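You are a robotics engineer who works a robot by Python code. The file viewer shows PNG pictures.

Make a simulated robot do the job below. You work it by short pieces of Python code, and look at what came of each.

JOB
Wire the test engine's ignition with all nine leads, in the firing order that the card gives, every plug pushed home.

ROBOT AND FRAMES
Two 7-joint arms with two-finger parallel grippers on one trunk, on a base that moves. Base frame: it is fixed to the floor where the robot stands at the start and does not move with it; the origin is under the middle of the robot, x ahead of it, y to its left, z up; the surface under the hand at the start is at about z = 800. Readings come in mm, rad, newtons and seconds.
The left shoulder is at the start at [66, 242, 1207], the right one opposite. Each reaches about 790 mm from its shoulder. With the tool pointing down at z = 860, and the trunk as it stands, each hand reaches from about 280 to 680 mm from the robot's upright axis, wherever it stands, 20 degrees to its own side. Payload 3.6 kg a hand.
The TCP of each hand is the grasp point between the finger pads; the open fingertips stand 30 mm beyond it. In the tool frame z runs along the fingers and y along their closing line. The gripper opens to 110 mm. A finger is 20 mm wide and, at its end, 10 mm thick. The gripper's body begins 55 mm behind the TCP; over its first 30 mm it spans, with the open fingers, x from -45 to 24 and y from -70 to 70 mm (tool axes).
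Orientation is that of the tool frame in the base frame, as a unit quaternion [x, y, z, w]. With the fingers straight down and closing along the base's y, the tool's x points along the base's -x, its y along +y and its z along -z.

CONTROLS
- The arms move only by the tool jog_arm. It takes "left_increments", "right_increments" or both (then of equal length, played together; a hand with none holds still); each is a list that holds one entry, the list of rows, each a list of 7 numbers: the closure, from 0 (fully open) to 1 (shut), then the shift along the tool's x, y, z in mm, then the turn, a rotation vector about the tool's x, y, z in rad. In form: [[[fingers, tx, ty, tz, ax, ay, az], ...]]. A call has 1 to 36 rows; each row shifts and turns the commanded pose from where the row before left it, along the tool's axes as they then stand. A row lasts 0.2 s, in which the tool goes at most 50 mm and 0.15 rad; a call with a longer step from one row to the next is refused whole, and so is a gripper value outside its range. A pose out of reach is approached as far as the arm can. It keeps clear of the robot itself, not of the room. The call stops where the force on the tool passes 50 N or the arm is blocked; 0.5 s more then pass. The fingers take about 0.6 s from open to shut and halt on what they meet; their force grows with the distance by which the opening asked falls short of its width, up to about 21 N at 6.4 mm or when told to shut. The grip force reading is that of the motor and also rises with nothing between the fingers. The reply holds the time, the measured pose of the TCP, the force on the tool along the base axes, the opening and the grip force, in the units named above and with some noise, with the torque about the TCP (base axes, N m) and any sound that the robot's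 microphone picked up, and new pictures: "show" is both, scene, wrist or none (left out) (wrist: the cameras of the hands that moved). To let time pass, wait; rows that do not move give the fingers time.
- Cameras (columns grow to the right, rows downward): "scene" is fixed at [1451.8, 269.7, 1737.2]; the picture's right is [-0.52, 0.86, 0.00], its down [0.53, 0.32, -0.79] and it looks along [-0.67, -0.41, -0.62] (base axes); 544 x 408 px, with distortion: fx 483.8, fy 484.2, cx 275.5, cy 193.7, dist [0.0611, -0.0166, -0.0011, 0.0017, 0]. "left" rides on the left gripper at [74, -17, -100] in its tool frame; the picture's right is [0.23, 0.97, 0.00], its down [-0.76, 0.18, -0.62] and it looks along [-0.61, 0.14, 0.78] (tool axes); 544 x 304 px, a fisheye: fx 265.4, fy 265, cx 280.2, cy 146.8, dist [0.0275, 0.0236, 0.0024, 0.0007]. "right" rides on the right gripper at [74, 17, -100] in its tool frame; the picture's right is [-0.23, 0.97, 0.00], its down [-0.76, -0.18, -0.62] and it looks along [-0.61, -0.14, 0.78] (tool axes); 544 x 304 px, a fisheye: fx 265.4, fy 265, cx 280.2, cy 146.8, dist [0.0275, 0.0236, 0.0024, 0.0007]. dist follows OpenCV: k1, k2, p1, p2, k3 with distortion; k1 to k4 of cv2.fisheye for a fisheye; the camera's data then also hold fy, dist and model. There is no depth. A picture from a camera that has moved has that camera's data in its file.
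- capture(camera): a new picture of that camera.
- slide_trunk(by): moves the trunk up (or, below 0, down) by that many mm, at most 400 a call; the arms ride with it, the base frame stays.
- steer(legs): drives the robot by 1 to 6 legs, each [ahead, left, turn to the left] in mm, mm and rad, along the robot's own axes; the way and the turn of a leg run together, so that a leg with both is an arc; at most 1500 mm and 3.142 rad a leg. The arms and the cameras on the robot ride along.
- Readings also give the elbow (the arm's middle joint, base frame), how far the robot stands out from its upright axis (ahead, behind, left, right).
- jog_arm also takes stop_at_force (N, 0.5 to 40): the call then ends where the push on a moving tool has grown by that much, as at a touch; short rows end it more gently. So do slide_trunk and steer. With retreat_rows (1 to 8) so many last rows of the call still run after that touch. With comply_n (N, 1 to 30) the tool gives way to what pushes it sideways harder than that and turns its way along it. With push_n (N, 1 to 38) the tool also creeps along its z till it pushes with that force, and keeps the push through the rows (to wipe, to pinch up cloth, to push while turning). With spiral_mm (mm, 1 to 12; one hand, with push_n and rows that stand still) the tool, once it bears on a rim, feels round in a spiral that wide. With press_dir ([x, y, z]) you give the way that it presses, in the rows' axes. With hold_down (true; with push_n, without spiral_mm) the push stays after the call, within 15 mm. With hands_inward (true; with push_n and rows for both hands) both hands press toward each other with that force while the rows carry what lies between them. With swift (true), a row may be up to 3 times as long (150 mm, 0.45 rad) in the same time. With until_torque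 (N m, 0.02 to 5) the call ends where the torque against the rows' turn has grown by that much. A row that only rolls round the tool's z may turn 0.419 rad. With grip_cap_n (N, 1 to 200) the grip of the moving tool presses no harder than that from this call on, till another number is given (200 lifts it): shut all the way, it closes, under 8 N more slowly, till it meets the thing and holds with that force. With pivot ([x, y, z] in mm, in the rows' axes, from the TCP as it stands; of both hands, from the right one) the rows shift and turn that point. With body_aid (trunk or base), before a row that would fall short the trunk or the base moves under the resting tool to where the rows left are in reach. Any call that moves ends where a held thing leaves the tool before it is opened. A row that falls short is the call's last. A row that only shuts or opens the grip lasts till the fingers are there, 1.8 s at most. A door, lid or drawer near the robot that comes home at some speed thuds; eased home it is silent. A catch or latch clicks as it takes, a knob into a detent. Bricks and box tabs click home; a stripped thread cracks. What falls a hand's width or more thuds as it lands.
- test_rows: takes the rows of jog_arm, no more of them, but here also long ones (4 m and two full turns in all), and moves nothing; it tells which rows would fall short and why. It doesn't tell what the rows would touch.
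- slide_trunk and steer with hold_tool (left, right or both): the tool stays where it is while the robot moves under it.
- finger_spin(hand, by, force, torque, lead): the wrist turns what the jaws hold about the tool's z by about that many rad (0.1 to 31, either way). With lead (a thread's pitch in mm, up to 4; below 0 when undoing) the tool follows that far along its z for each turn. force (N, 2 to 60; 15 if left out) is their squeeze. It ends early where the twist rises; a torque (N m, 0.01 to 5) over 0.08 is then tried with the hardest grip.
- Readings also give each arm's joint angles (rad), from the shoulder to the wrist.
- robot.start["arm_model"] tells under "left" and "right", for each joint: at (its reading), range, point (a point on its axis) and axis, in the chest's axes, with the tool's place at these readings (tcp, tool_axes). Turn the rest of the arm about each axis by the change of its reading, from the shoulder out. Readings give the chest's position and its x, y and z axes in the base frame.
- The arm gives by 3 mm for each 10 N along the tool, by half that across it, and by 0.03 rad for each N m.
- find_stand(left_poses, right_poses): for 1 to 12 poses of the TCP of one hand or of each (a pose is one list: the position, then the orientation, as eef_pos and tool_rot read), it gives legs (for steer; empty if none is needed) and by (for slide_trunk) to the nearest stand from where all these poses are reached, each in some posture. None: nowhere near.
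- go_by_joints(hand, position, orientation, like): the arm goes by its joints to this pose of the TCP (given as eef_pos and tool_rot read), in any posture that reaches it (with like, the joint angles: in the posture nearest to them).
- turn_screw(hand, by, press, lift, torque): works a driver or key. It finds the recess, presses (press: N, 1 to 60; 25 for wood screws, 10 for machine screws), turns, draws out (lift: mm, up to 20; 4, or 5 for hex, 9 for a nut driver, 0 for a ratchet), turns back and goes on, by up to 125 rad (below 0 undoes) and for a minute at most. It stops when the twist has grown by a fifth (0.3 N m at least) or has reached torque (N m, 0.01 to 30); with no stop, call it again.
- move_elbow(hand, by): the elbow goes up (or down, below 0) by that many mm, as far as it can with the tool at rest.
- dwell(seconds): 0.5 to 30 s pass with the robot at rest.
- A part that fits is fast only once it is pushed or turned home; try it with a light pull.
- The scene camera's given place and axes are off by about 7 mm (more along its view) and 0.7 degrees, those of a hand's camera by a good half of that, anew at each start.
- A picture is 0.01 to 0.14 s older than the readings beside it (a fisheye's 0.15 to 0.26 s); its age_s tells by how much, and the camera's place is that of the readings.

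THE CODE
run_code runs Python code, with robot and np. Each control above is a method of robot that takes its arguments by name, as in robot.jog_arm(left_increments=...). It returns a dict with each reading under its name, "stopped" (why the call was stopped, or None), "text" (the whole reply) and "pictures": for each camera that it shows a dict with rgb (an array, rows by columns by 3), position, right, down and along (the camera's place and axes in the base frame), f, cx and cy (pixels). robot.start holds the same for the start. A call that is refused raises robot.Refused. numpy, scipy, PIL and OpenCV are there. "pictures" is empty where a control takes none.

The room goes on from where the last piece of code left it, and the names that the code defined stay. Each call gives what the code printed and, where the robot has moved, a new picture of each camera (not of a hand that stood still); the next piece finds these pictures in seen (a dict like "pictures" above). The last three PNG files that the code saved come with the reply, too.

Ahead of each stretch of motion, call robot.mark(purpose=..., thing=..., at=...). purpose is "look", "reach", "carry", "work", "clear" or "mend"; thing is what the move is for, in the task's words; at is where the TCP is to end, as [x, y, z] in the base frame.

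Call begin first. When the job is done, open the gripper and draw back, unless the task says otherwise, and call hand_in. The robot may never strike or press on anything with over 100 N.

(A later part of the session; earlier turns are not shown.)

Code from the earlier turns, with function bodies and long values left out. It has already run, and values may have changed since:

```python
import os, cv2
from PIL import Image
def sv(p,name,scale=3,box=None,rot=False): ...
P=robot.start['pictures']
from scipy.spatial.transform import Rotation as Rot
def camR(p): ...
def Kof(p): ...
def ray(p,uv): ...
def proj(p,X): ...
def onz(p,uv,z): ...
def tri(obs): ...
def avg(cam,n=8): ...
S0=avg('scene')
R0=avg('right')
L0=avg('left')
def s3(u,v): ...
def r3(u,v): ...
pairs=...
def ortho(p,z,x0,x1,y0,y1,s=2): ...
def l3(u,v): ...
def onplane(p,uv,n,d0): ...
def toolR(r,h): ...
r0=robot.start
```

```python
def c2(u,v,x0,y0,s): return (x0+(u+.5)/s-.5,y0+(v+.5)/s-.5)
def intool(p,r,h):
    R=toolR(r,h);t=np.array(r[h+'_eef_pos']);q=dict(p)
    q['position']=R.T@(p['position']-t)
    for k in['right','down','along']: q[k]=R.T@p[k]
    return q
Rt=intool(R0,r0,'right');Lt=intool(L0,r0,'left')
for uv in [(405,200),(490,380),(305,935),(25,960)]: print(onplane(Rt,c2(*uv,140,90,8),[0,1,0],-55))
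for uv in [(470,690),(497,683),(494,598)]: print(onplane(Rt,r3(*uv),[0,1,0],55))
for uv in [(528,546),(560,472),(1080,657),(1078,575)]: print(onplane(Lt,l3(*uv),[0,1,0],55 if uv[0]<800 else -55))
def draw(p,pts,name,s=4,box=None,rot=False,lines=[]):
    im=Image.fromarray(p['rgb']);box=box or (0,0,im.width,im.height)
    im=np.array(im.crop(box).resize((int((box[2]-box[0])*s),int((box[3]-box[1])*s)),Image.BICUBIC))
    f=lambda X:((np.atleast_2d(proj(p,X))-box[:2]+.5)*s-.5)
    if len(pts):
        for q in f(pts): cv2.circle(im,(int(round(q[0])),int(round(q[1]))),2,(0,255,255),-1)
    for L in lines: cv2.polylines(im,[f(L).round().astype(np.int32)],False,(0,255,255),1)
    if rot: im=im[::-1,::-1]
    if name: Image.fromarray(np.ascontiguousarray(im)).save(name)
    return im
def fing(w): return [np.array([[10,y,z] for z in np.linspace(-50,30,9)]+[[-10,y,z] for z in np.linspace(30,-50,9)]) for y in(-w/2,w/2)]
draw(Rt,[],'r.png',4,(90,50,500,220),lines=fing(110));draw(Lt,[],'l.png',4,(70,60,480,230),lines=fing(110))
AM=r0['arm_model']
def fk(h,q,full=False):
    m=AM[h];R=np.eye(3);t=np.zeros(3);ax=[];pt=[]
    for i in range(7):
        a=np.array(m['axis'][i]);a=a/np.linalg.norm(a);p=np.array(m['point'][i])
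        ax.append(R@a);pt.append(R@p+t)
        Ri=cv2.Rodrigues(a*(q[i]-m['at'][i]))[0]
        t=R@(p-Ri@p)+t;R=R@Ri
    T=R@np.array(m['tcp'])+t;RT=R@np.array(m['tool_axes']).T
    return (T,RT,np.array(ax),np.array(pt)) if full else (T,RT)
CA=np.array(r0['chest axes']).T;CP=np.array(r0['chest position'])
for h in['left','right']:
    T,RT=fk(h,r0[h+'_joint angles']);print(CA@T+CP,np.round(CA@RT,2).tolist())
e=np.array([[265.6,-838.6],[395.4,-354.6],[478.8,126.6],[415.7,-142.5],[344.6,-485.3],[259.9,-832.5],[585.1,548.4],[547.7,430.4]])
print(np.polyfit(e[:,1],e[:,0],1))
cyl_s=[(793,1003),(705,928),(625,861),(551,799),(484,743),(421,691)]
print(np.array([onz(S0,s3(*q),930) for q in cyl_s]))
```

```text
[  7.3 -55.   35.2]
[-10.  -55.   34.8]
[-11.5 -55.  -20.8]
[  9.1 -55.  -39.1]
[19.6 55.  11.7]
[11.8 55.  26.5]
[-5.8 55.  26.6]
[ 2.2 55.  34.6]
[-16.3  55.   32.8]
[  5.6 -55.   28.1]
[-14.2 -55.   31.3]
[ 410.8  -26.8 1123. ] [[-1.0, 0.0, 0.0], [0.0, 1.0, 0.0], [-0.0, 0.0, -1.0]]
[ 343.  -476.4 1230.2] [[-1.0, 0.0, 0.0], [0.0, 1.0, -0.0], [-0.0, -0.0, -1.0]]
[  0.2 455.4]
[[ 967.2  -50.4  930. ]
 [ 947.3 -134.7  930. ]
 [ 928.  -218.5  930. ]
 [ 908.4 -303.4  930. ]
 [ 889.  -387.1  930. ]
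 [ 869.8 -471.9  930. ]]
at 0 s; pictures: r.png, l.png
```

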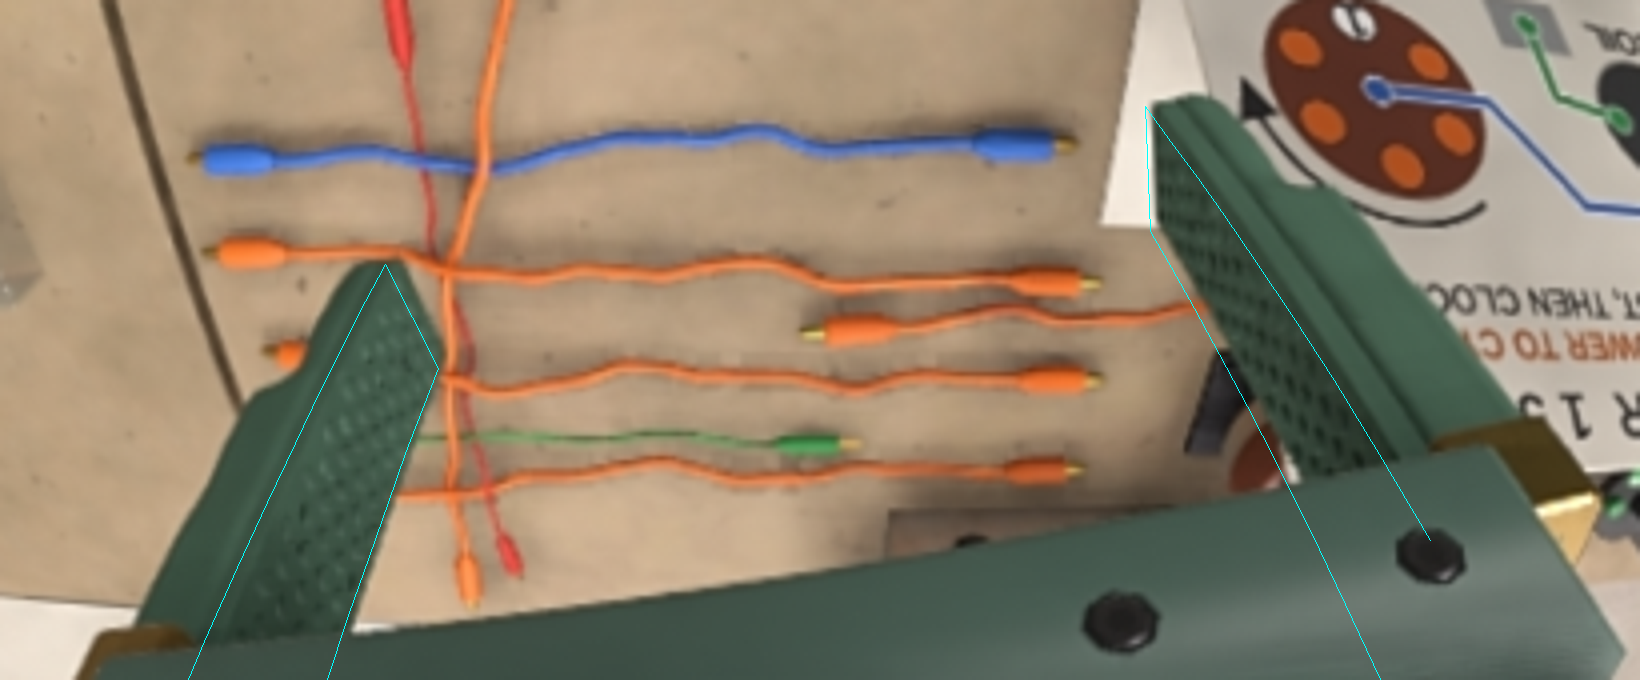

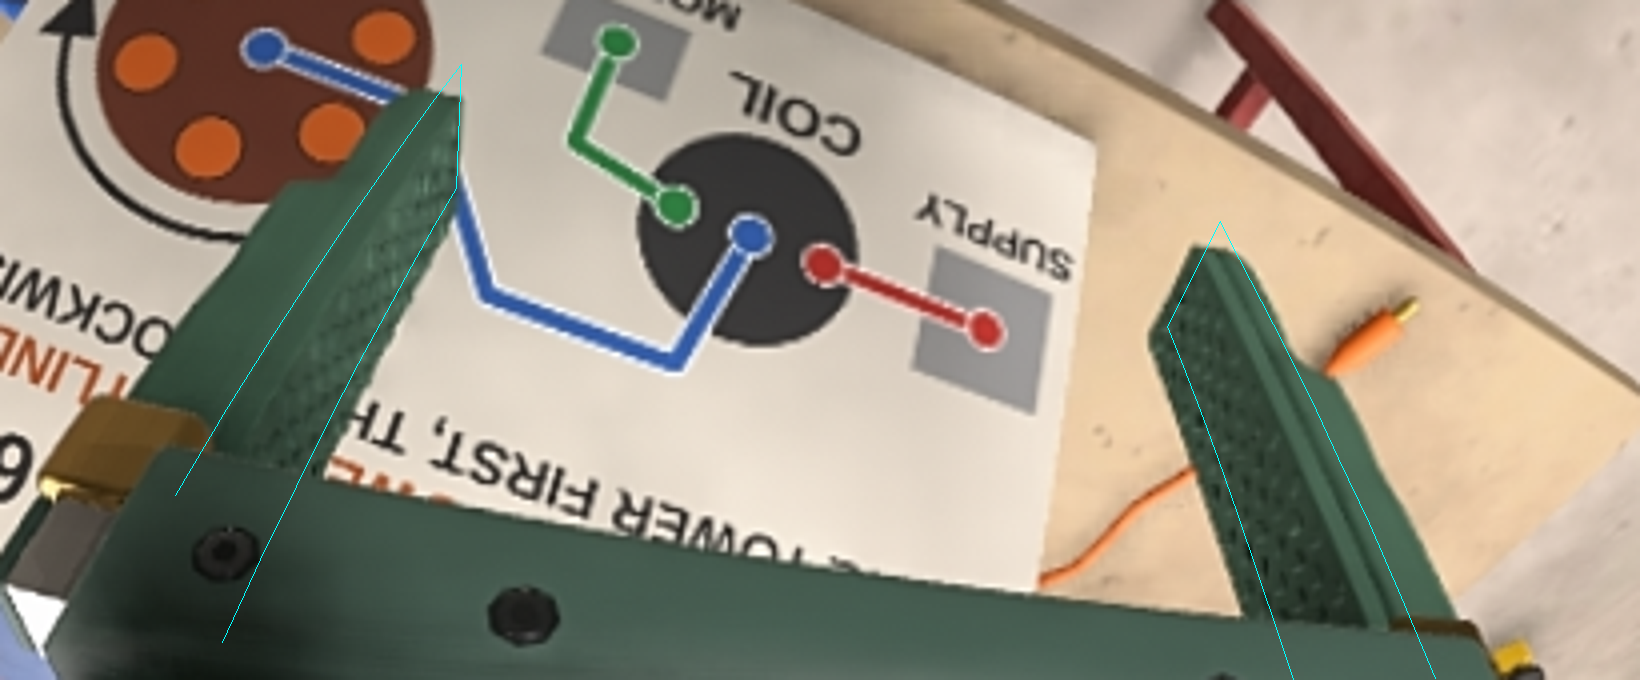

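```python
TH=np.radians(-12.9);Vv=np.array([np.cos(TH),np.sin(TH),0]);Uv=np.array([-np.sin(TH),np.cos(TH),0]);Z=np.array([0,0,1.])
TF=np.array([Vv,Uv,Z]).T
def W(v,u=None,z=None): return TF@(np.array(v,float) if u is None else np.array([v,u,z],float))
def T_(X): return np.array(X,float)@TF
def dirv(az): return TF@np.array([np.cos(np.radians(az)),np.sin(np.radians(az)),0])
def Rins(az,beta=45):
    d=dirv(az);b=np.radians(beta);z=np.sin(b)*d-np.cos(b)*Z;x=np.cos(b)*d+np.sin(b)*Z
    return np.array([x,np.cross(z,x),z]).T
def Rpick(az,al=45): return Rins(az+180,-al)   # az: way the pin points
def Rz(a): return Rot.from_rotvec([0,0,a]).as_matrix()
LIM=np.array(AM['left']['range'])
def rv(R): return cv2.Rodrigues(R)[0].ravel()
def ik(h,T,R,q0,it=60,mid=0.0):
    q=np.array(q0,float)
    for i in range(it):
        t,Rt_,ax,pt=fk(h,q,True)
        e=np.r_[T-t,200*rv(R@Rt_.T)]
        J=np.r_[np.cross(ax,t-pt).T,200*ax.T]
        if np.linalg.norm(e)<0.3: break
        dq=J.T@np.linalg.solve(J@J.T+100*np.eye(6),e)
        dq*=min(1,0.4/np.abs(dq).max())
        q=np.clip(q+dq,LIM[:,0],LIM[:,1])
    return q,np.linalg.norm(e)
def chest(v,u,hd=0,dz=0):
    Rb=Rz(TH+np.radians(hd));return Rb@CA, W(v,u,dz)+Rb@(CP-[4.3,1.9,0])
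def sols(h,T,R,ch,n=60,seed=0):
    A,p=ch;rng=np.random.default_rng(seed);out=[]
    for i in range(n):
        q,e=ik(h,A.T@(T-p),A.T@R,rng.uniform(LIM[:,0],LIM[:,1]))
        if e<1:
            t,_,ax,pt=fk(h,q,True);el=T_(A@pt[3]+p);m=np.minimum(q-LIM[:,0],LIM[:,1]-q).min()
            out.append((q,el,m))
    return out
def show(ss,zmin=1150):
    ss=sorted([s for s in ss if s[1][2]>zmin],key=lambda s:(np.sign(s[0][5]),s[1][2]))
    for q,el,m in ss[::max(1,len(ss)//8)]: print('   ',np.round(q,2).tolist(),el,round(m,2))
GP=np.array([4.,0,24])
def tcp_for(G,R,gp=GP): return G-R@gp
for k in ['O3L','O3R','O2L','O2R','blueL','blueR','O4R','O5n','O5f','redn','redf','coilc','supply']:
    a,b=pairs[k];print(k,T_(tri([(S0,s3(*a)),(R0,r3(*b))])[0]))
import time;t0=time.time()
R=Rpick(90);print('L pick');show(sols('left',tcp_for(W(695,-230,811),R),R,chest(280,-430,0,0)),1000)
R=Rpick(-90);print('R pick');show(sols('right',tcp_for(W(670,-695,811),R),R,chest(280,-430,0,0)),1000)
R=Rins(-45);print('L ins');show(sols('left',tcp_for(W(805,0,955),R),R,chest(300,-100,0,0)),1100)
R=Rins(30);print('R ins');show(sols('right',tcp_for(W(954,-266,955),R),R,chest(300,-100,0,0)),1100)
print(time.time()-t0)
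```

```text
O3L [ 696.2 -189.8  810.5]
O3R [ 668.7 -733.9  812.2]
O2L [ 770.6 -173.   810.2]
O2R [ 748.1 -718.4  809.6]
blueL [ 606.5 -220.   809.9]
blueR [ 604.5 -726.6  811.3]
O4R [ 735.3 -367.   810.6]
O5n [ 461.5 -500.6  810.4]
O5f [ 994.2 -618.9  813.7]
redn [ 504.5 -581.2  803.8]
redf [ 967.6 -579.4  807.2]
coilc [795.3 227.2 930.3]
supply [854.  445.9 889.5]
L pick
    [1.19, 0.32, -1.7, 1.56, 2.19, -2.86, -2.1] [ 607.3 -118.1 1056.5] 0.0
    [1.22, 0.32, -1.74, 1.56, 2.86, 2.77, -1.44] [ 611.5 -119.3 1063.6] 0.0
    [1.41, 0.26, -2.0, 1.56, -2.86, 2.37, -1.01] [ 634.4 -134.4 1108.7] 0.0
    [1.41, 0.26, -2.0, 1.56, -2.86, 2.37, -1.01] [ 634.4 -134.4 1108.7] 0.0
    [1.41, 0.26, -2.0, 1.56, -2.86, 2.37, -1.01] [ 634.4 -134.4 1108.7] 0.0
    [1.52, 0.2, -2.17, 1.56, -2.59, 2.15, -0.82] [ 645.2 -151.2 1137.6] 0.27
    [1.74, -0.01, -2.52, 1.56, -2.04, 1.68, -0.55] [ 654.7 -211.2 1198. ] 0.04
    [1.77, -0.05, -2.57, 1.56, -1.97, 1.63, -0.53] [ 654.  -220.6 1204.3] 0.0
R pick
    [1.16, 0.53, -1.69, 1.76, 2.13, -2.86, -2.1] [ 583.2 -806.5 1057.9] 0.0
    [1.21, 0.52, -1.76, 1.76, 2.86, 2.72, -1.38] [ 591.1 -804.6 1069.5] 0.0
    [1.45, 0.45, -2.07, 1.76, -2.86, 2.3, -0.92] [ 621.7 -785.5 1121. ] 0.0
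    [1.45, 0.45, -2.07, 1.76, -2.86, 2.3, -0.92] [ 621.7 -785.5 1121. ] 0.0
    [1.45, 0.45, -2.07, 1.76, -2.86, 2.3, -0.92] [ 621.7 -785.5 1121. ] 0.0
    [1.55, 0.39, -2.22, 1.76, -2.65, 2.11, -0.76] [ 633.9 -769.5 1146. ] 0.21
    [1.75, 0.18, -2.53, 1.76, -2.21, 1.7, -0.48] [ 652.6 -714.3 1200.3] 0.04
    [1.77, 0.15, -2.57, 1.76, -2.16, 1.65, -0.45] [ 653.7 -705.5 1206.4] 0.0
L ins
    [2.06, 0.69, -2.39, 2.1, 0.61, -0.48, -1.63] [ 606.6  323.8 1275.8] 0.18
    [1.68, 0.87, -1.9, 2.1, -2.53, 0.73, 0.64] [ 584.2  360.7 1192.6] 0.33
    [1.7, 0.87, -1.93, 2.1, -2.54, 0.72, 0.66] [ 585.2  359.8 1196.4] 0.32
    [1.79, 0.84, -2.05, 2.1, -2.56, 0.66, 0.77] [ 590.4  354.5 1215. ] 0.3
    [1.89, 0.8, -2.17, 2.1, -2.61, 0.59, 0.92] [ 596.4  346.2 1236.3] 0.25
    [-1.15, 2.4, 0.84, 2.1, -2.69, 0.53, 1.1] [ 602.3  334.5 1259. ] 0.0
    [2.1, 0.65, -2.45, 2.1, -2.86, 0.45, 1.4] [ 609.5  314.7 1287.9] 0.0
    [-1.04, 2.49, 0.69, 2.1, -2.86, 0.45, 1.4] [ 609.5  314.7 1287.9] 0.0
R ins
    [1.28, 0.72, -1.28, 1.55, 1.26, -0.95, -2.52] [ 597.5 -527.3 1112.7] 0.48
    [2.05, 0.49, -2.52, 1.55, 0.96, -0.2, -1.85] [ 636.1 -474.7 1283.7] 0.05
    [2.08, 0.46, -2.57, 1.55, 0.84, -0.16, -1.7] [ 637.6 -467.4 1290.2] 0.0
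    [1.64, 0.72, -1.82, 1.55, -2.2, 0.65, 0.42] [ 614.1 -528.4 1186.2] 0.67
    [1.73, 0.7, -1.96, 1.55, -2.16, 0.57, 0.51] [ 618.4 -523.7 1204.8] 0.61
8.475935459136963
at 0 s; pictures: none, as the robot has not moved
```

```python
print('left leg foot',T_(onz(L0,l3(508,730),0)),'bench corner',T_(onz(L0,l3(182,430),802)))
print('left leg foot R',T_(onz(R0,r3(222,872),0)))
for z in (0,150,250): print(z,T_(onz(R0,r3(1030,897),z)),T_(onz(R0,r3(1120,893),z)))
print('seam',T_(onz(R0,r3(1300,845),802)))
print('card',T_([567.3,-320,1066]),T_([430,-288,802]),T_([522,115,802]),T_([602,-336,802]))
sv(R0,'r.png',6,(130,0,330,40),rot=True)
ST=dict(r0); LOG=[]; PICS=[]
def upd(r):
    for k,v in r.items():
        if k not in('pictures','text','stopped'): ST[k]=v
    LOG.append({k:v for k,v in r.items() if k!='pictures'});return r
def pose(h): return np.array(ST[h+'_eef_pos'],float),Rot.from_quat(ST[h+'_tool_rot']).as_matrix()
def rep(r=None):
    if r is not None and r.get('stopped'): print('STOPPED:',r['stopped'])
    for h in('left','right'):
        print(h[0],'tcp',T_(ST[h+'_eef_pos']),'F',T_(ST[h+'_wrist_force']),'open',ST[h+'_opening'],'gf',ST[h+'_finger_force'],'el',T_(ST[h+'_elbow']),'q',np.round(ST[h+'_joint angles'],2).tolist())
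    b=ST['robot x, y, heading'];print('base',T_([b[0],b[1],0])[:2],round(np.degrees(b[2]-TH),2),'chest',T_(ST['chest position']),'t',ST['clock'])
    if r is not None:
        for l in r['text'].split('\n'):
            if not l.startswith(('left_','right_','clock','trunk travel','robot x','stands out','chest ')): print('  >',l)
from scipy.interpolate import PchipInterpolator
from scipy.spatial.transform import Slerp
def dense(start,wps,c0,n=400):
    # wps: (pos,R,closure); rounded path through them
    Ps=[start[0]]+[np.array(w[0],float) for w in wps];Rs=[start[1]]+[w[1] for w in wps];Cs=[c0]+[w[2] for w in wps]
    L=[max(np.linalg.norm(Ps[i+1]-Ps[i])/45,np.linalg.norm(rv(Rs[i].T@Rs[i+1]))/0.135,1e-3) for i in range(len(wps))]
    s=np.r_[0,np.cumsum(L)];return s,PchipInterpolator(s,np.array(Ps)@TF),Slerp(s,Rot.from_matrix(Rs)),Cs
def mkrows(start,wps,c0,N=None,sp=1.0):
    s,fp,fr,Cs=dense(start,wps,c0)
    def gen(N):
        t=np.arange(1,N+1)/N;e=min(0.3,2.0/N)
        g=np.where(t<e,t*t/(2*e),np.where(t>1-e,(1-e)-(1-t)**2/(2*e),t-e/2))/(1-e)
        ss=np.clip(g*s[-1],0,s[-1]);p,R=start;rows=[]
        for x in ss:
            p2=TF@fp(x);R2=fr(x).as_matrix()
            rows.append([float(np.clip(np.interp(x,s,Cs),0,1))]+list(map(float,R.T@(p2-p)))+list(map(float,rv(R.T@R2))));p,R=p2,R2
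        return rows
    if N: return gen(N)
    N=max(1,int(s[-1]/sp))
    while True:
        rows=gen(N);a=np.array(rows)
        if np.linalg.norm(a[:,1:4],axis=1).max()<=49*sp and np.linalg.norm(a[:,4:],axis=1).max()<=0.147*max(sp,0.6): return rows
        N+=1
CL={'left':0.0,'right':0.0}
def cl(w): return 1-w/110
def plan(sp=1.0,**hs):
    N=max(len(mkrows(pose(h),w,CL[h],sp=sp)) for h,w in hs.items())
    return {h:mkrows(pose(h),w,CL[h],N) for h,w in hs.items()}
def test(rows):
    r=robot.test_rows(**{h+'_increments':[x] for h,x in rows.items()});return r['text']
def run(rows,check=True,**kw):
    N=len(next(iter(rows.values())))
    for i in range(0,N,36):
        part={h:x[i:i+36] for h,x in rows.items()}
        if check:
            t=test(part)
            if 'would fall short' in t: raise RuntimeError(t)
        r=upd(robot.jog_arm(**{h+'_increments':[x] for h,x in part.items()},**kw))
        for h,x in part.items(): CL[h]=x[-1][0]
        if r['stopped']: break
    return r
def mv(sp=1.0,kw={},check=True,**hs): return run(plan(sp,**hs),check,**kw)
def drive(v,u,hd=0,**kw):
    b=ST['robot x, y, heading'];d=Rz(-b[2])@(W(v,u,0)-[b[0],b[1],0]);a=TH+np.radians(hd)-b[2]
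    if abs(a)>1e-3:
        M=np.array([[np.sin(a),-(1-np.cos(a))],[1-np.cos(a),np.sin(a)]])/a;d[:2]=np.linalg.solve(M,d[:2])
    return upd(robot.steer(legs=[[float(d[0]),float(d[1]),float(a)]],**kw))
def snap(cam,n=4):
    p=avg(cam,n);p['cam']=cam;p['st']=dict(ST);PICS.append(p);p['id']=len(PICS)-1;return p
for p,c in((S0,'scene'),(R0,'right'),(L0,'left')): p['cam']=c;p['st']=dict(ST);PICS.append(p);p['id']=len(PICS)-1
def mark(pu,th,at): robot.mark(purpose=pu,thing=th,at=[float(x) for x in at])
print(robot.capture(camera='left').keys())
```

```text
left leg foot [513.8 633.9   0. ] bench corner [447.9 665.2 802. ]
left leg foot R [493.4 636.3   0. ]
0 [ 534.2 -782.6    0. ] [ 524. -940.    0.]
150 [ 515.1 -738.1  150. ] [ 506.  -877.7  150. ]
250 [ 502.4 -708.4  250. ] [ 494.1 -836.2  250. ]
seam [ 441.4 -754.1  802. ]
card [ 624.4 -185.3 1066. ] [ 483.4 -184.7  802. ] [483.2 228.6 802. ] [ 661.8 -193.1  802. ]
dict_keys(['stopped', 'text', 'taken', 'pictures'])
at 0 s; pictures: r.png
```

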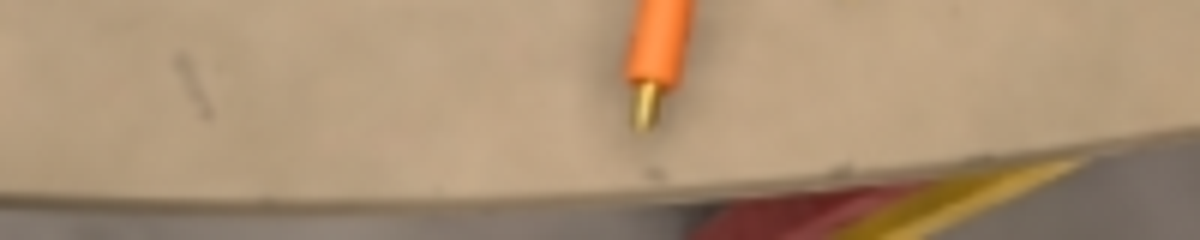

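```python
mark('reach','orange lead',pose('left')[0]+[0,0,80])
r=upd(robot.slide_trunk(by=80));rep(r);print(r['text'])
p=snap('right');q=snap('left');sv(p,'r.png',3,rot=True);sv(q,'l.png',3,rot=True)
```

```text
l tcp [ 407.    64.6 1200.4] F [ 0.4  0.6 -0.4] open 110.0 gf 0.0 el [ 264.9  312.2 1425.5] q [2.12, 0.11, -1.82, 1.57, -1.59, 1.68, -2.29]
r tcp [ 441.1 -389.2 1309.9] F [-0.1 -0.3 -0.1] open 109.9 gf 0.1 el [ 160.8 -461.6 1487.5] q [0.18, 2.26, -0.04, 1.73, 2.86, -1.88, 0.7]
base [3.8 2.8] 12.84 chest [  27.2    5.5 1290.1] t 1.5
clock: 1.5
left_eef_pos: [411.1, -27.9, 1200.4]
left_tool_rot: [0.0, 1.0, 0.001, -0.001]
left_wrist_force: [0.5, 0.5, -0.4]
left_moment: [-0.03, -0.02, 0.03]
left_opening: 110.0
left_finger_force: 0.0
left_joint angles: [2.124, 0.11, -1.817, 1.574, -1.592, 1.682, -2.29]
left_elbow: [327.9, 245.2, 1425.5]
right_eef_pos: [343.1, -477.9, 1309.9]
right_tool_rot: [-0.001, 1.0, 0.0, -0.001]
right_wrist_force: [-0.2, -0.3, -0.1]
right_moment: [-0.01, -0.04, -0.02]
right_opening: 109.9
right_finger_force: 0.1
right_joint angles: [0.18, 2.258, -0.037, 1.733, 2.859, -1.88, 0.703]
right_elbow: [53.7, -485.9, 1487.5]
trunk travel left (down, up): [-403.0, 360.0]
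robot x, y, heading: [4.3, 1.9, -0.001]
stands out: [471.0, 270.0, 308.0, 556.0]
chest position: [27.7, -0.7, 1290.1]
chest axes: [[0.9974, 0.0001, -0.0721], [0.0, 1.0, 0.0005], [0.0721, -0.0005, 0.9974]]
at 2 s; pictures: scene, right, left, r.png, l.png
```

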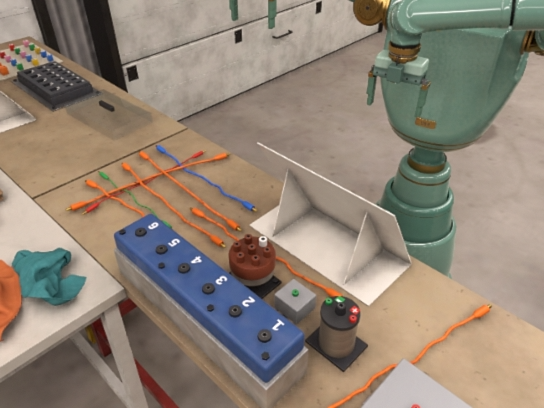

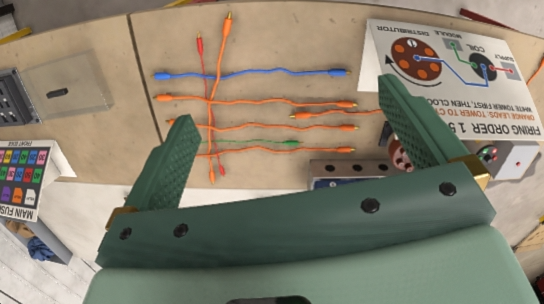

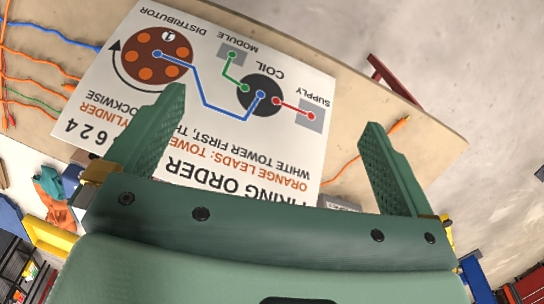

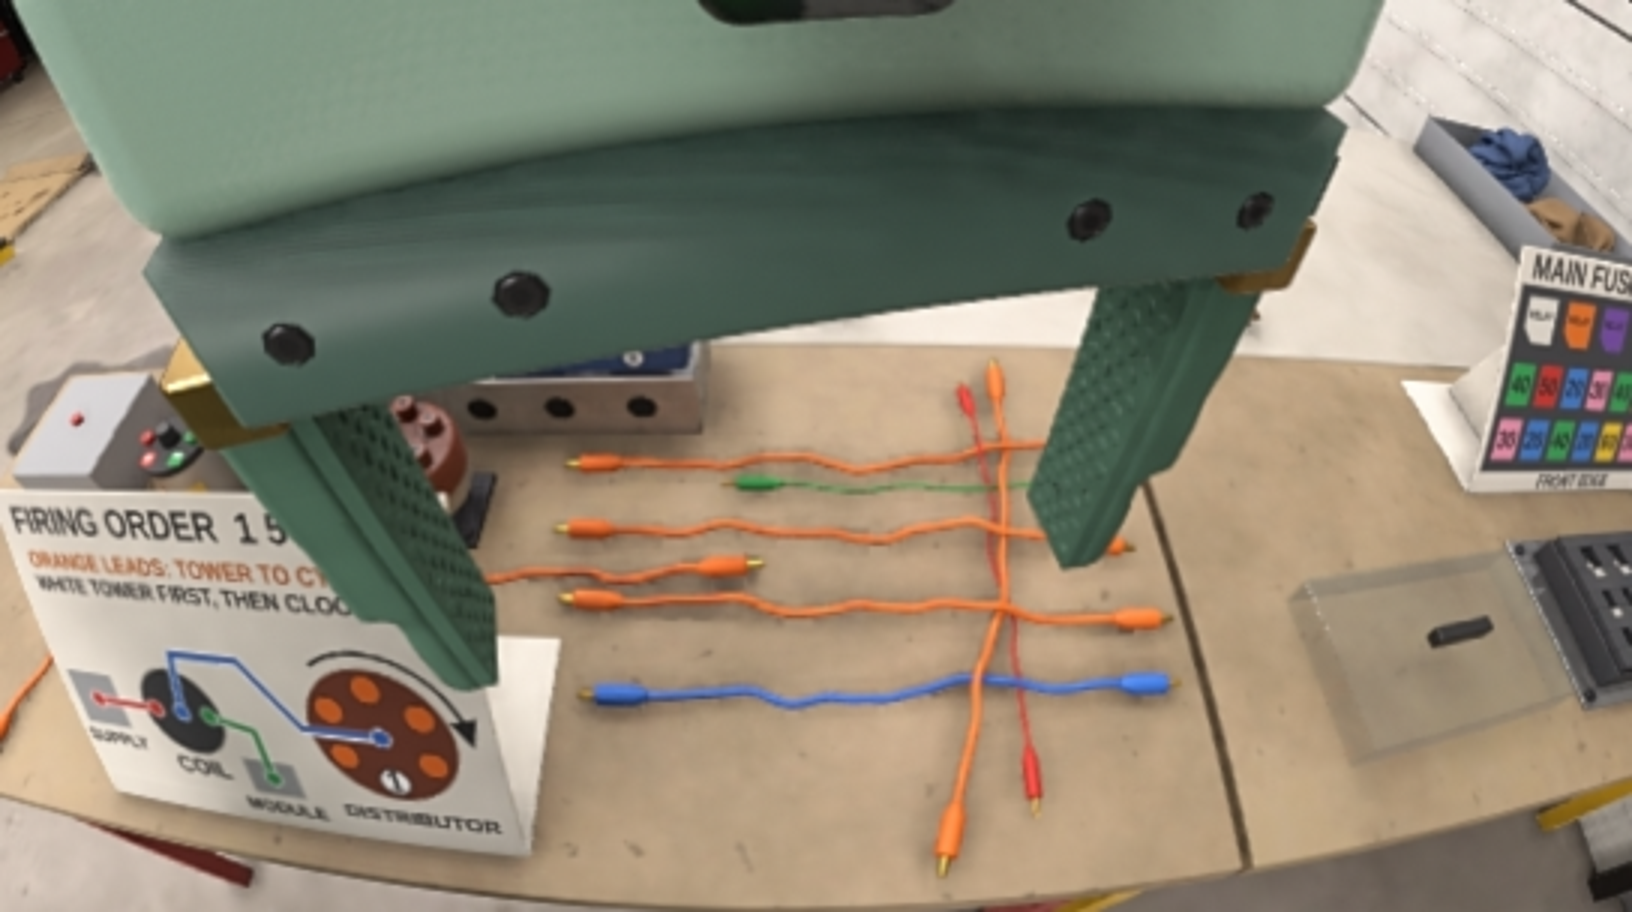

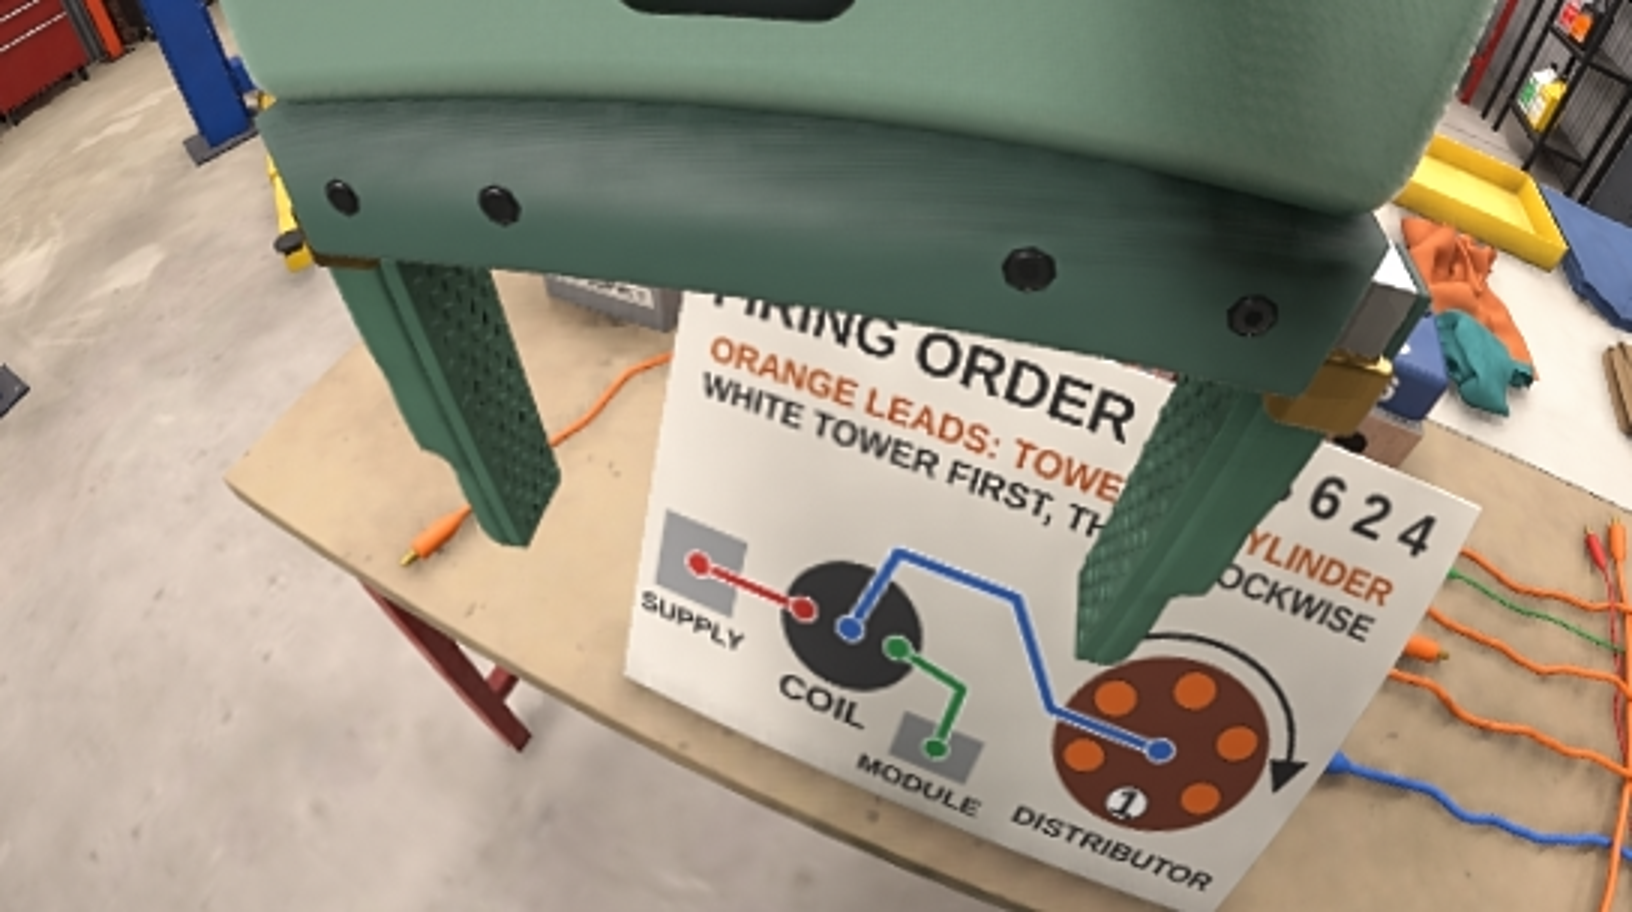

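```python
CA=np.array(ST['chest axes']).T;CP=np.array(ST['chest position'])
for st in [(280,-420)]:
    R=Rpick(90);print('L pick');show(sols('left',tcp_for(W(695,-228,811),R),R,chest(*st),100),1000)
    R=Rpick(-90);print('R pick');show(sols('right',tcp_for(W(670,-695,811),R),R,chest(*st),100),1000)
R=Rins(-70);print('L ins');show(sols('left',tcp_for(W(842,-26,955),R),R,chest(300,-130)),1100)
R=Rins(60);print('R ins');show(sols('right',tcp_for(W(954,-266,955),R),R,chest(300,-130)),1100)
```

```text
L pick
    [0.42, -0.09, -0.57, 1.18, 0.4, -2.49, 3.0] [ 451.4 -225.4 1006.8] 0.0
    [0.51, 0.02, -0.8, 1.18, 0.81, -2.65, -3.0] [ 474.5 -195.5 1015.3] 0.0
    [0.31, -0.4, -0.08, 1.18, -0.45, -2.04, 2.47] [ 419.5 -304.5 1018. ] 0.0
    [1.43, -0.09, -2.57, 1.18, 2.05, -1.63, -2.82] [ 620.  -225.3 1200.5] 0.0
    [0.72, 0.15, -1.21, 1.18, 2.21, 2.68, -1.81] [ 519.5 -160.7 1045.9] 0.18
    [1.17, 0.14, -1.99, 1.18, -2.86, 2.14, -1.01] [ 595.1 -164.2 1134.9] 0.0
    [1.27, 0.07, -2.2, 1.18, -2.57, 1.96, -0.85] [ 608.5 -180.9 1160.3] 0.3
    [1.4, -0.04, -2.47, 1.18, -2.19, 1.71, -0.69] [ 618.8 -212.3 1191.2] 0.09
R pick
    [0.18, -0.4, 0.11, 1.44, -0.63, -1.82, 2.14] [ 383.5 -545.  1005.6] 0.0
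    [0.18, -0.4, 0.11, 1.44, -0.63, -1.82, 2.14] [ 383.5 -544.9 1005.6] 0.0
    [0.18, -0.4, 0.11, 1.44, -0.63, -1.82, 2.14] [ 383.5 -544.9 1005.6] 0.0
    [0.91, 0.45, -1.59, 1.44, 1.54, -2.44, -2.62] [ 540.2 -772.4 1091. ] 0.38
    [0.75, 0.43, -1.36, 1.44, 2.46, 2.6, -1.63] [ 513.  -769.  1063.2] 0.26
    [1.21, 0.37, -2.06, 1.44, -2.86, 2.07, -0.9] [ 588.9 -753.7 1150.1] 0.0
    [1.23, 0.36, -2.09, 1.44, -2.83, 2.05, -0.88] [ 591.5 -751.5 1153.7] 0.03
    [1.44, 0.18, -2.49, 1.44, -2.33, 1.67, -0.58] [ 621.5 -703.3 1203.4] 0.08
L ins
    [1.29, 0.72, -1.64, 1.48, 2.05, -0.68, 2.54] [ 580.   294.  1200.2] 0.47
    [1.35, 0.72, -1.72, 1.48, 2.11, -0.63, 2.49] [ 584.3  293.1 1210.6] 0.51
    [1.36, 0.72, -1.74, 1.48, 2.12, -0.62, 2.49] [ 585.1  292.9 1212.7] 0.52
    [1.42, 0.71, -1.83, 1.48, 2.19, -0.57, 2.43] [ 590.   290.7 1224.3] 0.57
    [1.43, 0.7, -1.86, 1.48, 2.22, -0.55, 2.41] [ 591.6  289.9 1228.2] 0.59
    [1.59, 0.65, -2.12, 1.48, 2.55, -0.42, 2.15] [ 605.5  277.9 1260.9] 0.32
    [1.78, 0.51, -2.47, 1.48, -2.86, -0.35, 1.44] [ 624.8  245.  1305.6] 0.0
    [1.05, 0.7, -1.26, 1.48, -1.76, 0.91, -0.96] [ 560.2  289.  1152.5] 1.04
    [1.48, 0.69, -1.92, 1.48, -1.12, 0.52, -1.05] [ 595.1  287.6 1236.3] 0.64
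    [1.53, 0.68, -2.01, 1.48, -0.99, 0.47, -1.1] [ 599.7  284.  1247.4] 0.55
    [1.63, 0.63, -2.18, 1.48, -0.68, 0.39, -1.29] [ 608.8  273.8 1268.8] 0.39
    [1.78, 0.5, -2.48, 1.47, 0.11, 0.35, -1.89] [ 625.   244.5 1306.1] 0.09
R ins
    [1.01, -0.27, 0.79, 0.9, 0.58, -1.77, 2.22] [ 602.  -311.5 1124.6] 0.13
    [1.21, -0.37, 1.34, 0.9, 0.1, -1.71, 1.96] [ 619.  -286.4 1170. ] 0.03
    [1.3, -0.38, 1.56, 0.9, -0.09, -1.65, 1.86] [ 625.7 -284.1 1189.2] 0.02
    [1.38, 0.47, -1.75, 0.9, 2.49, -0.74, 2.26] [ 622.8 -489.3 1208.9] 0.37
    [1.55, -0.31, 2.19, 0.9, -0.68, -1.4, 1.57] [ 644.3 -301.6 1245.1] 0.09
    [1.67, 0.29, -2.57, 0.9, -2.62, -0.64, 1.64] [ 646.4 -448.7 1271.4] 0.0
    [0.92, 0.24, -0.42, 0.9, -2.43, 1.38, -1.38] [ 589.8 -435.  1106.1] 0.43
    [1.0, 0.35, -0.75, 0.9, -2.1, 1.2, -1.26] [ 595.4 -462.6 1126.2] 0.75
    [1.26, -0.38, 1.44, 0.9, 2.13, 1.68, -2.25] [ 622.2 -284.9 1178.9] 0.02
    [1.56, 0.4, -2.22, 0.9, -0.36, 0.63, -1.54] [ 637.1 -473.  1247.8] 0.35
    [1.67, -0.2, 2.57, 0.89, 1.43, 1.2, -2.36] [ 652.2 -328.9 1271.5] 0.0
at 2 s; pictures: none, as the robot has not moved
```

```python
def fs(**hs):
    r=robot.find_stand(**{h+'_poses':[list(map(float,p))+list(map(float,Rot.from_matrix(R).as_quat())) for p,R in x] for h,x in hs.items()})
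    if not r.get('legs'): return r['text']
    x,y,a=ST['robot x, y, heading'];p=np.array([x,y,0.])
    for l in r['legs']: p=p+Rz(a)@[l[0],l[1],0];a+=l[2]
    return T_(p)[:2],round(np.degrees(a-TH)),r['by'],r['legs']
D=Rot.from_quat([0,1,0,0]).as_matrix()
for v,u in[(1300,0),(1150,0),(1000,-500),(1000,-700),(1000,-900),(1000,-1100),(-900,0),(1000,600),(1050,-700)]:
    print(v,u,fs(right=[(W(v,u,900),D)]))
R1=Rpick(90);R2=Rpick(-90)
print(fs(left=[(tcp_for(W(695,-228,811),R1),R1)],right=[(tcp_for(W(670,-695,811),R2),R2)]))
```

```text
1300 0 legs: None
by: None
1150 0 legs: None
by: None
1000 -500 (array([ 362.9, -223. ]), 28, -100.0, [[300.0, -300.0, 0.0], [0.0, 0.0, 0.262]])
1000 -700 (array([ 339.8, -459. ]), 43, -100.0, [[225.0, -525.0, 0.0], [0.0, 0.0, 0.524]])
1000 -900 (array([ 339.8, -459. ]), 28, -100.0, [[225.0, -525.0, 0.0], [0.0, 0.0, 0.262]])
1000 -1100 (array([  327. , -1077.4]), 43, -100.0, [[75.0, -1125.0, 0.0], [0.0, 0.0, 0.524]])
-900 0 (array([-574.8,  178.6]), 13, 0.0, [[-525.0, 300.0, 0.0]])
1000 600 (array([302.7, 378.7]), 73, -200.0, [[375.0, 300.0, 0.0], [0.0, 0.0, 1.047]])
1050 -700 (array([ 339.8, -459. ]), 43, -100.0, [[225.0, -525.0, 0.0], [0.0, 0.0, 0.524]])
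(array([ 323.2, -385.9]), 13, -100.0, [[225.0, -450.0, 0.0]])
at 2 s; pictures: scene
```

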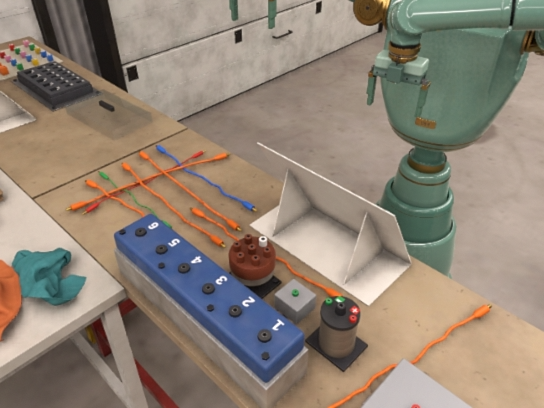

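```python
mark('reach','orange lead',W(720,-478,1200))
r=drive(310,-445,0);rep(r)
p=snap('right');q=snap('left');sv(p,'r.png',3,rot=True);sv(q,'l.png',3,rot=True)
def chestnow(): return np.array(ST['chest axes']).T,np.array(ST['chest position'])
R=Rpick(90);print('L pick');show(sols('left',tcp_for(W(695,-228,811),R),R,chestnow(),100),1000)
R=Rpick(-90);print('R pick');show(sols('right',tcp_for(W(670,-695,811),R),R,chestnow(),100),1000)
```

```text
l tcp [ 725.1 -457.2 1203. ] F [ 0.1  0.1 -0.4] open 110.0 gf 0.1 el [ 637.9 -182.8 1429.4] q [2.13, 0.11, -1.82, 1.57, -1.59, 1.68, -2.29]
r tcp [ 662.3 -906.9 1310.8] F [ 0.4  1.  -0.5] open 109.9 gf 0.0 el [ 373.8 -917.7 1486.7] q [0.18, 2.26, -0.04, 1.73, 2.86, -1.88, 0.7]
base [ 313.1 -437.6] 0.93 chest [ 340.2 -435.  1289.4] t 5.1
L pick
    [0.18, -0.35, -0.18, 1.36, -0.37, -2.11, 2.47] [ 416.8 -304.3 1001.7] 0.05
    [0.17, -0.4, -0.11, 1.36, -0.48, -2.03, 2.41] [ 414.5 -317.  1006.5] 0.0
    [0.17, -0.4, -0.11, 1.36, -0.48, -2.03, 2.41] [ 414.6 -317.  1006.6] 0.0
    [0.71, 0.25, -1.32, 1.36, 1.59, -2.85, -2.41] [ 547.1 -140.7 1045.2] 0.02
    [0.17, -0.4, -0.11, 1.36, 1.3, 2.03, -2.09] [ 414.6 -317.  1006.6] 0.0
    [0.72, 0.25, -1.34, 1.36, 2.19, 2.84, -1.82] [ 548.5 -140.3 1046.5] 0.03
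    [1.18, 0.2, -2.05, 1.36, -2.86, 2.17, -0.91] [ 628.4 -153.8 1137.8] 0.0
    [1.21, 0.18, -2.09, 1.36, -2.79, 2.12, -0.86] [ 632.4 -157.8 1144.4] 0.07
    [1.4, 0.03, -2.43, 1.36, -2.3, 1.77, -0.59] [ 654.  -199.8 1190.8] 0.13
    [1.41, 0.0, -2.47, 1.36, -2.25, 1.73, -0.57] [ 655.3 -205.8 1195.6] 0.09
    [1.46, -0.06, -2.57, 1.36, -2.12, 1.63, -0.52] [ 657.5 -222.1 1207.2] 0.0
R pick
    [0.04, -0.4, 0.03, 1.58, -0.59, -1.87, 2.18] [ 382.9 -554.8 1000.2] 0.0
    [0.04, -0.4, 0.02, 1.58, -0.59, -1.87, 2.18] [ 382.9 -554.7 1000.2] 0.0
    [0.04, -0.4, 0.02, 1.58, -0.59, -1.87, 2.18] [ 382.9 -554.7 1000.2] 0.0
    [0.65, 0.46, -1.31, 1.58, 1.63, -2.86, -2.36] [ 531.1 -786.4 1048. ] 0.0
    [1.47, 0.14, -2.57, 1.58, 1.84, -1.62, -2.57] [ 665.8 -698.3 1211.5] 0.0
    [0.7, 0.47, -1.38, 1.58, 2.3, 2.8, -1.7] [ 539.9 -788.7 1055.5] 0.06
    [1.21, 0.38, -2.11, 1.58, -2.86, 2.12, -0.79] [ 629.  -765.9 1149.3] 0.0
    [1.21, 0.38, -2.11, 1.58, -2.86, 2.12, -0.78] [ 629.  -765.9 1149.3] 0.0
    [1.42, 0.21, -2.46, 1.58, -2.41, 1.75, -0.48] [ 659.5 -719.2 1197.1] 0.11
    [1.44, 0.18, -2.5, 1.58, -2.36, 1.7, -0.45] [ 662.  -712.  1202.5] 0.07
at 5 s; pictures: scene, right, left, r.png, l.png
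```

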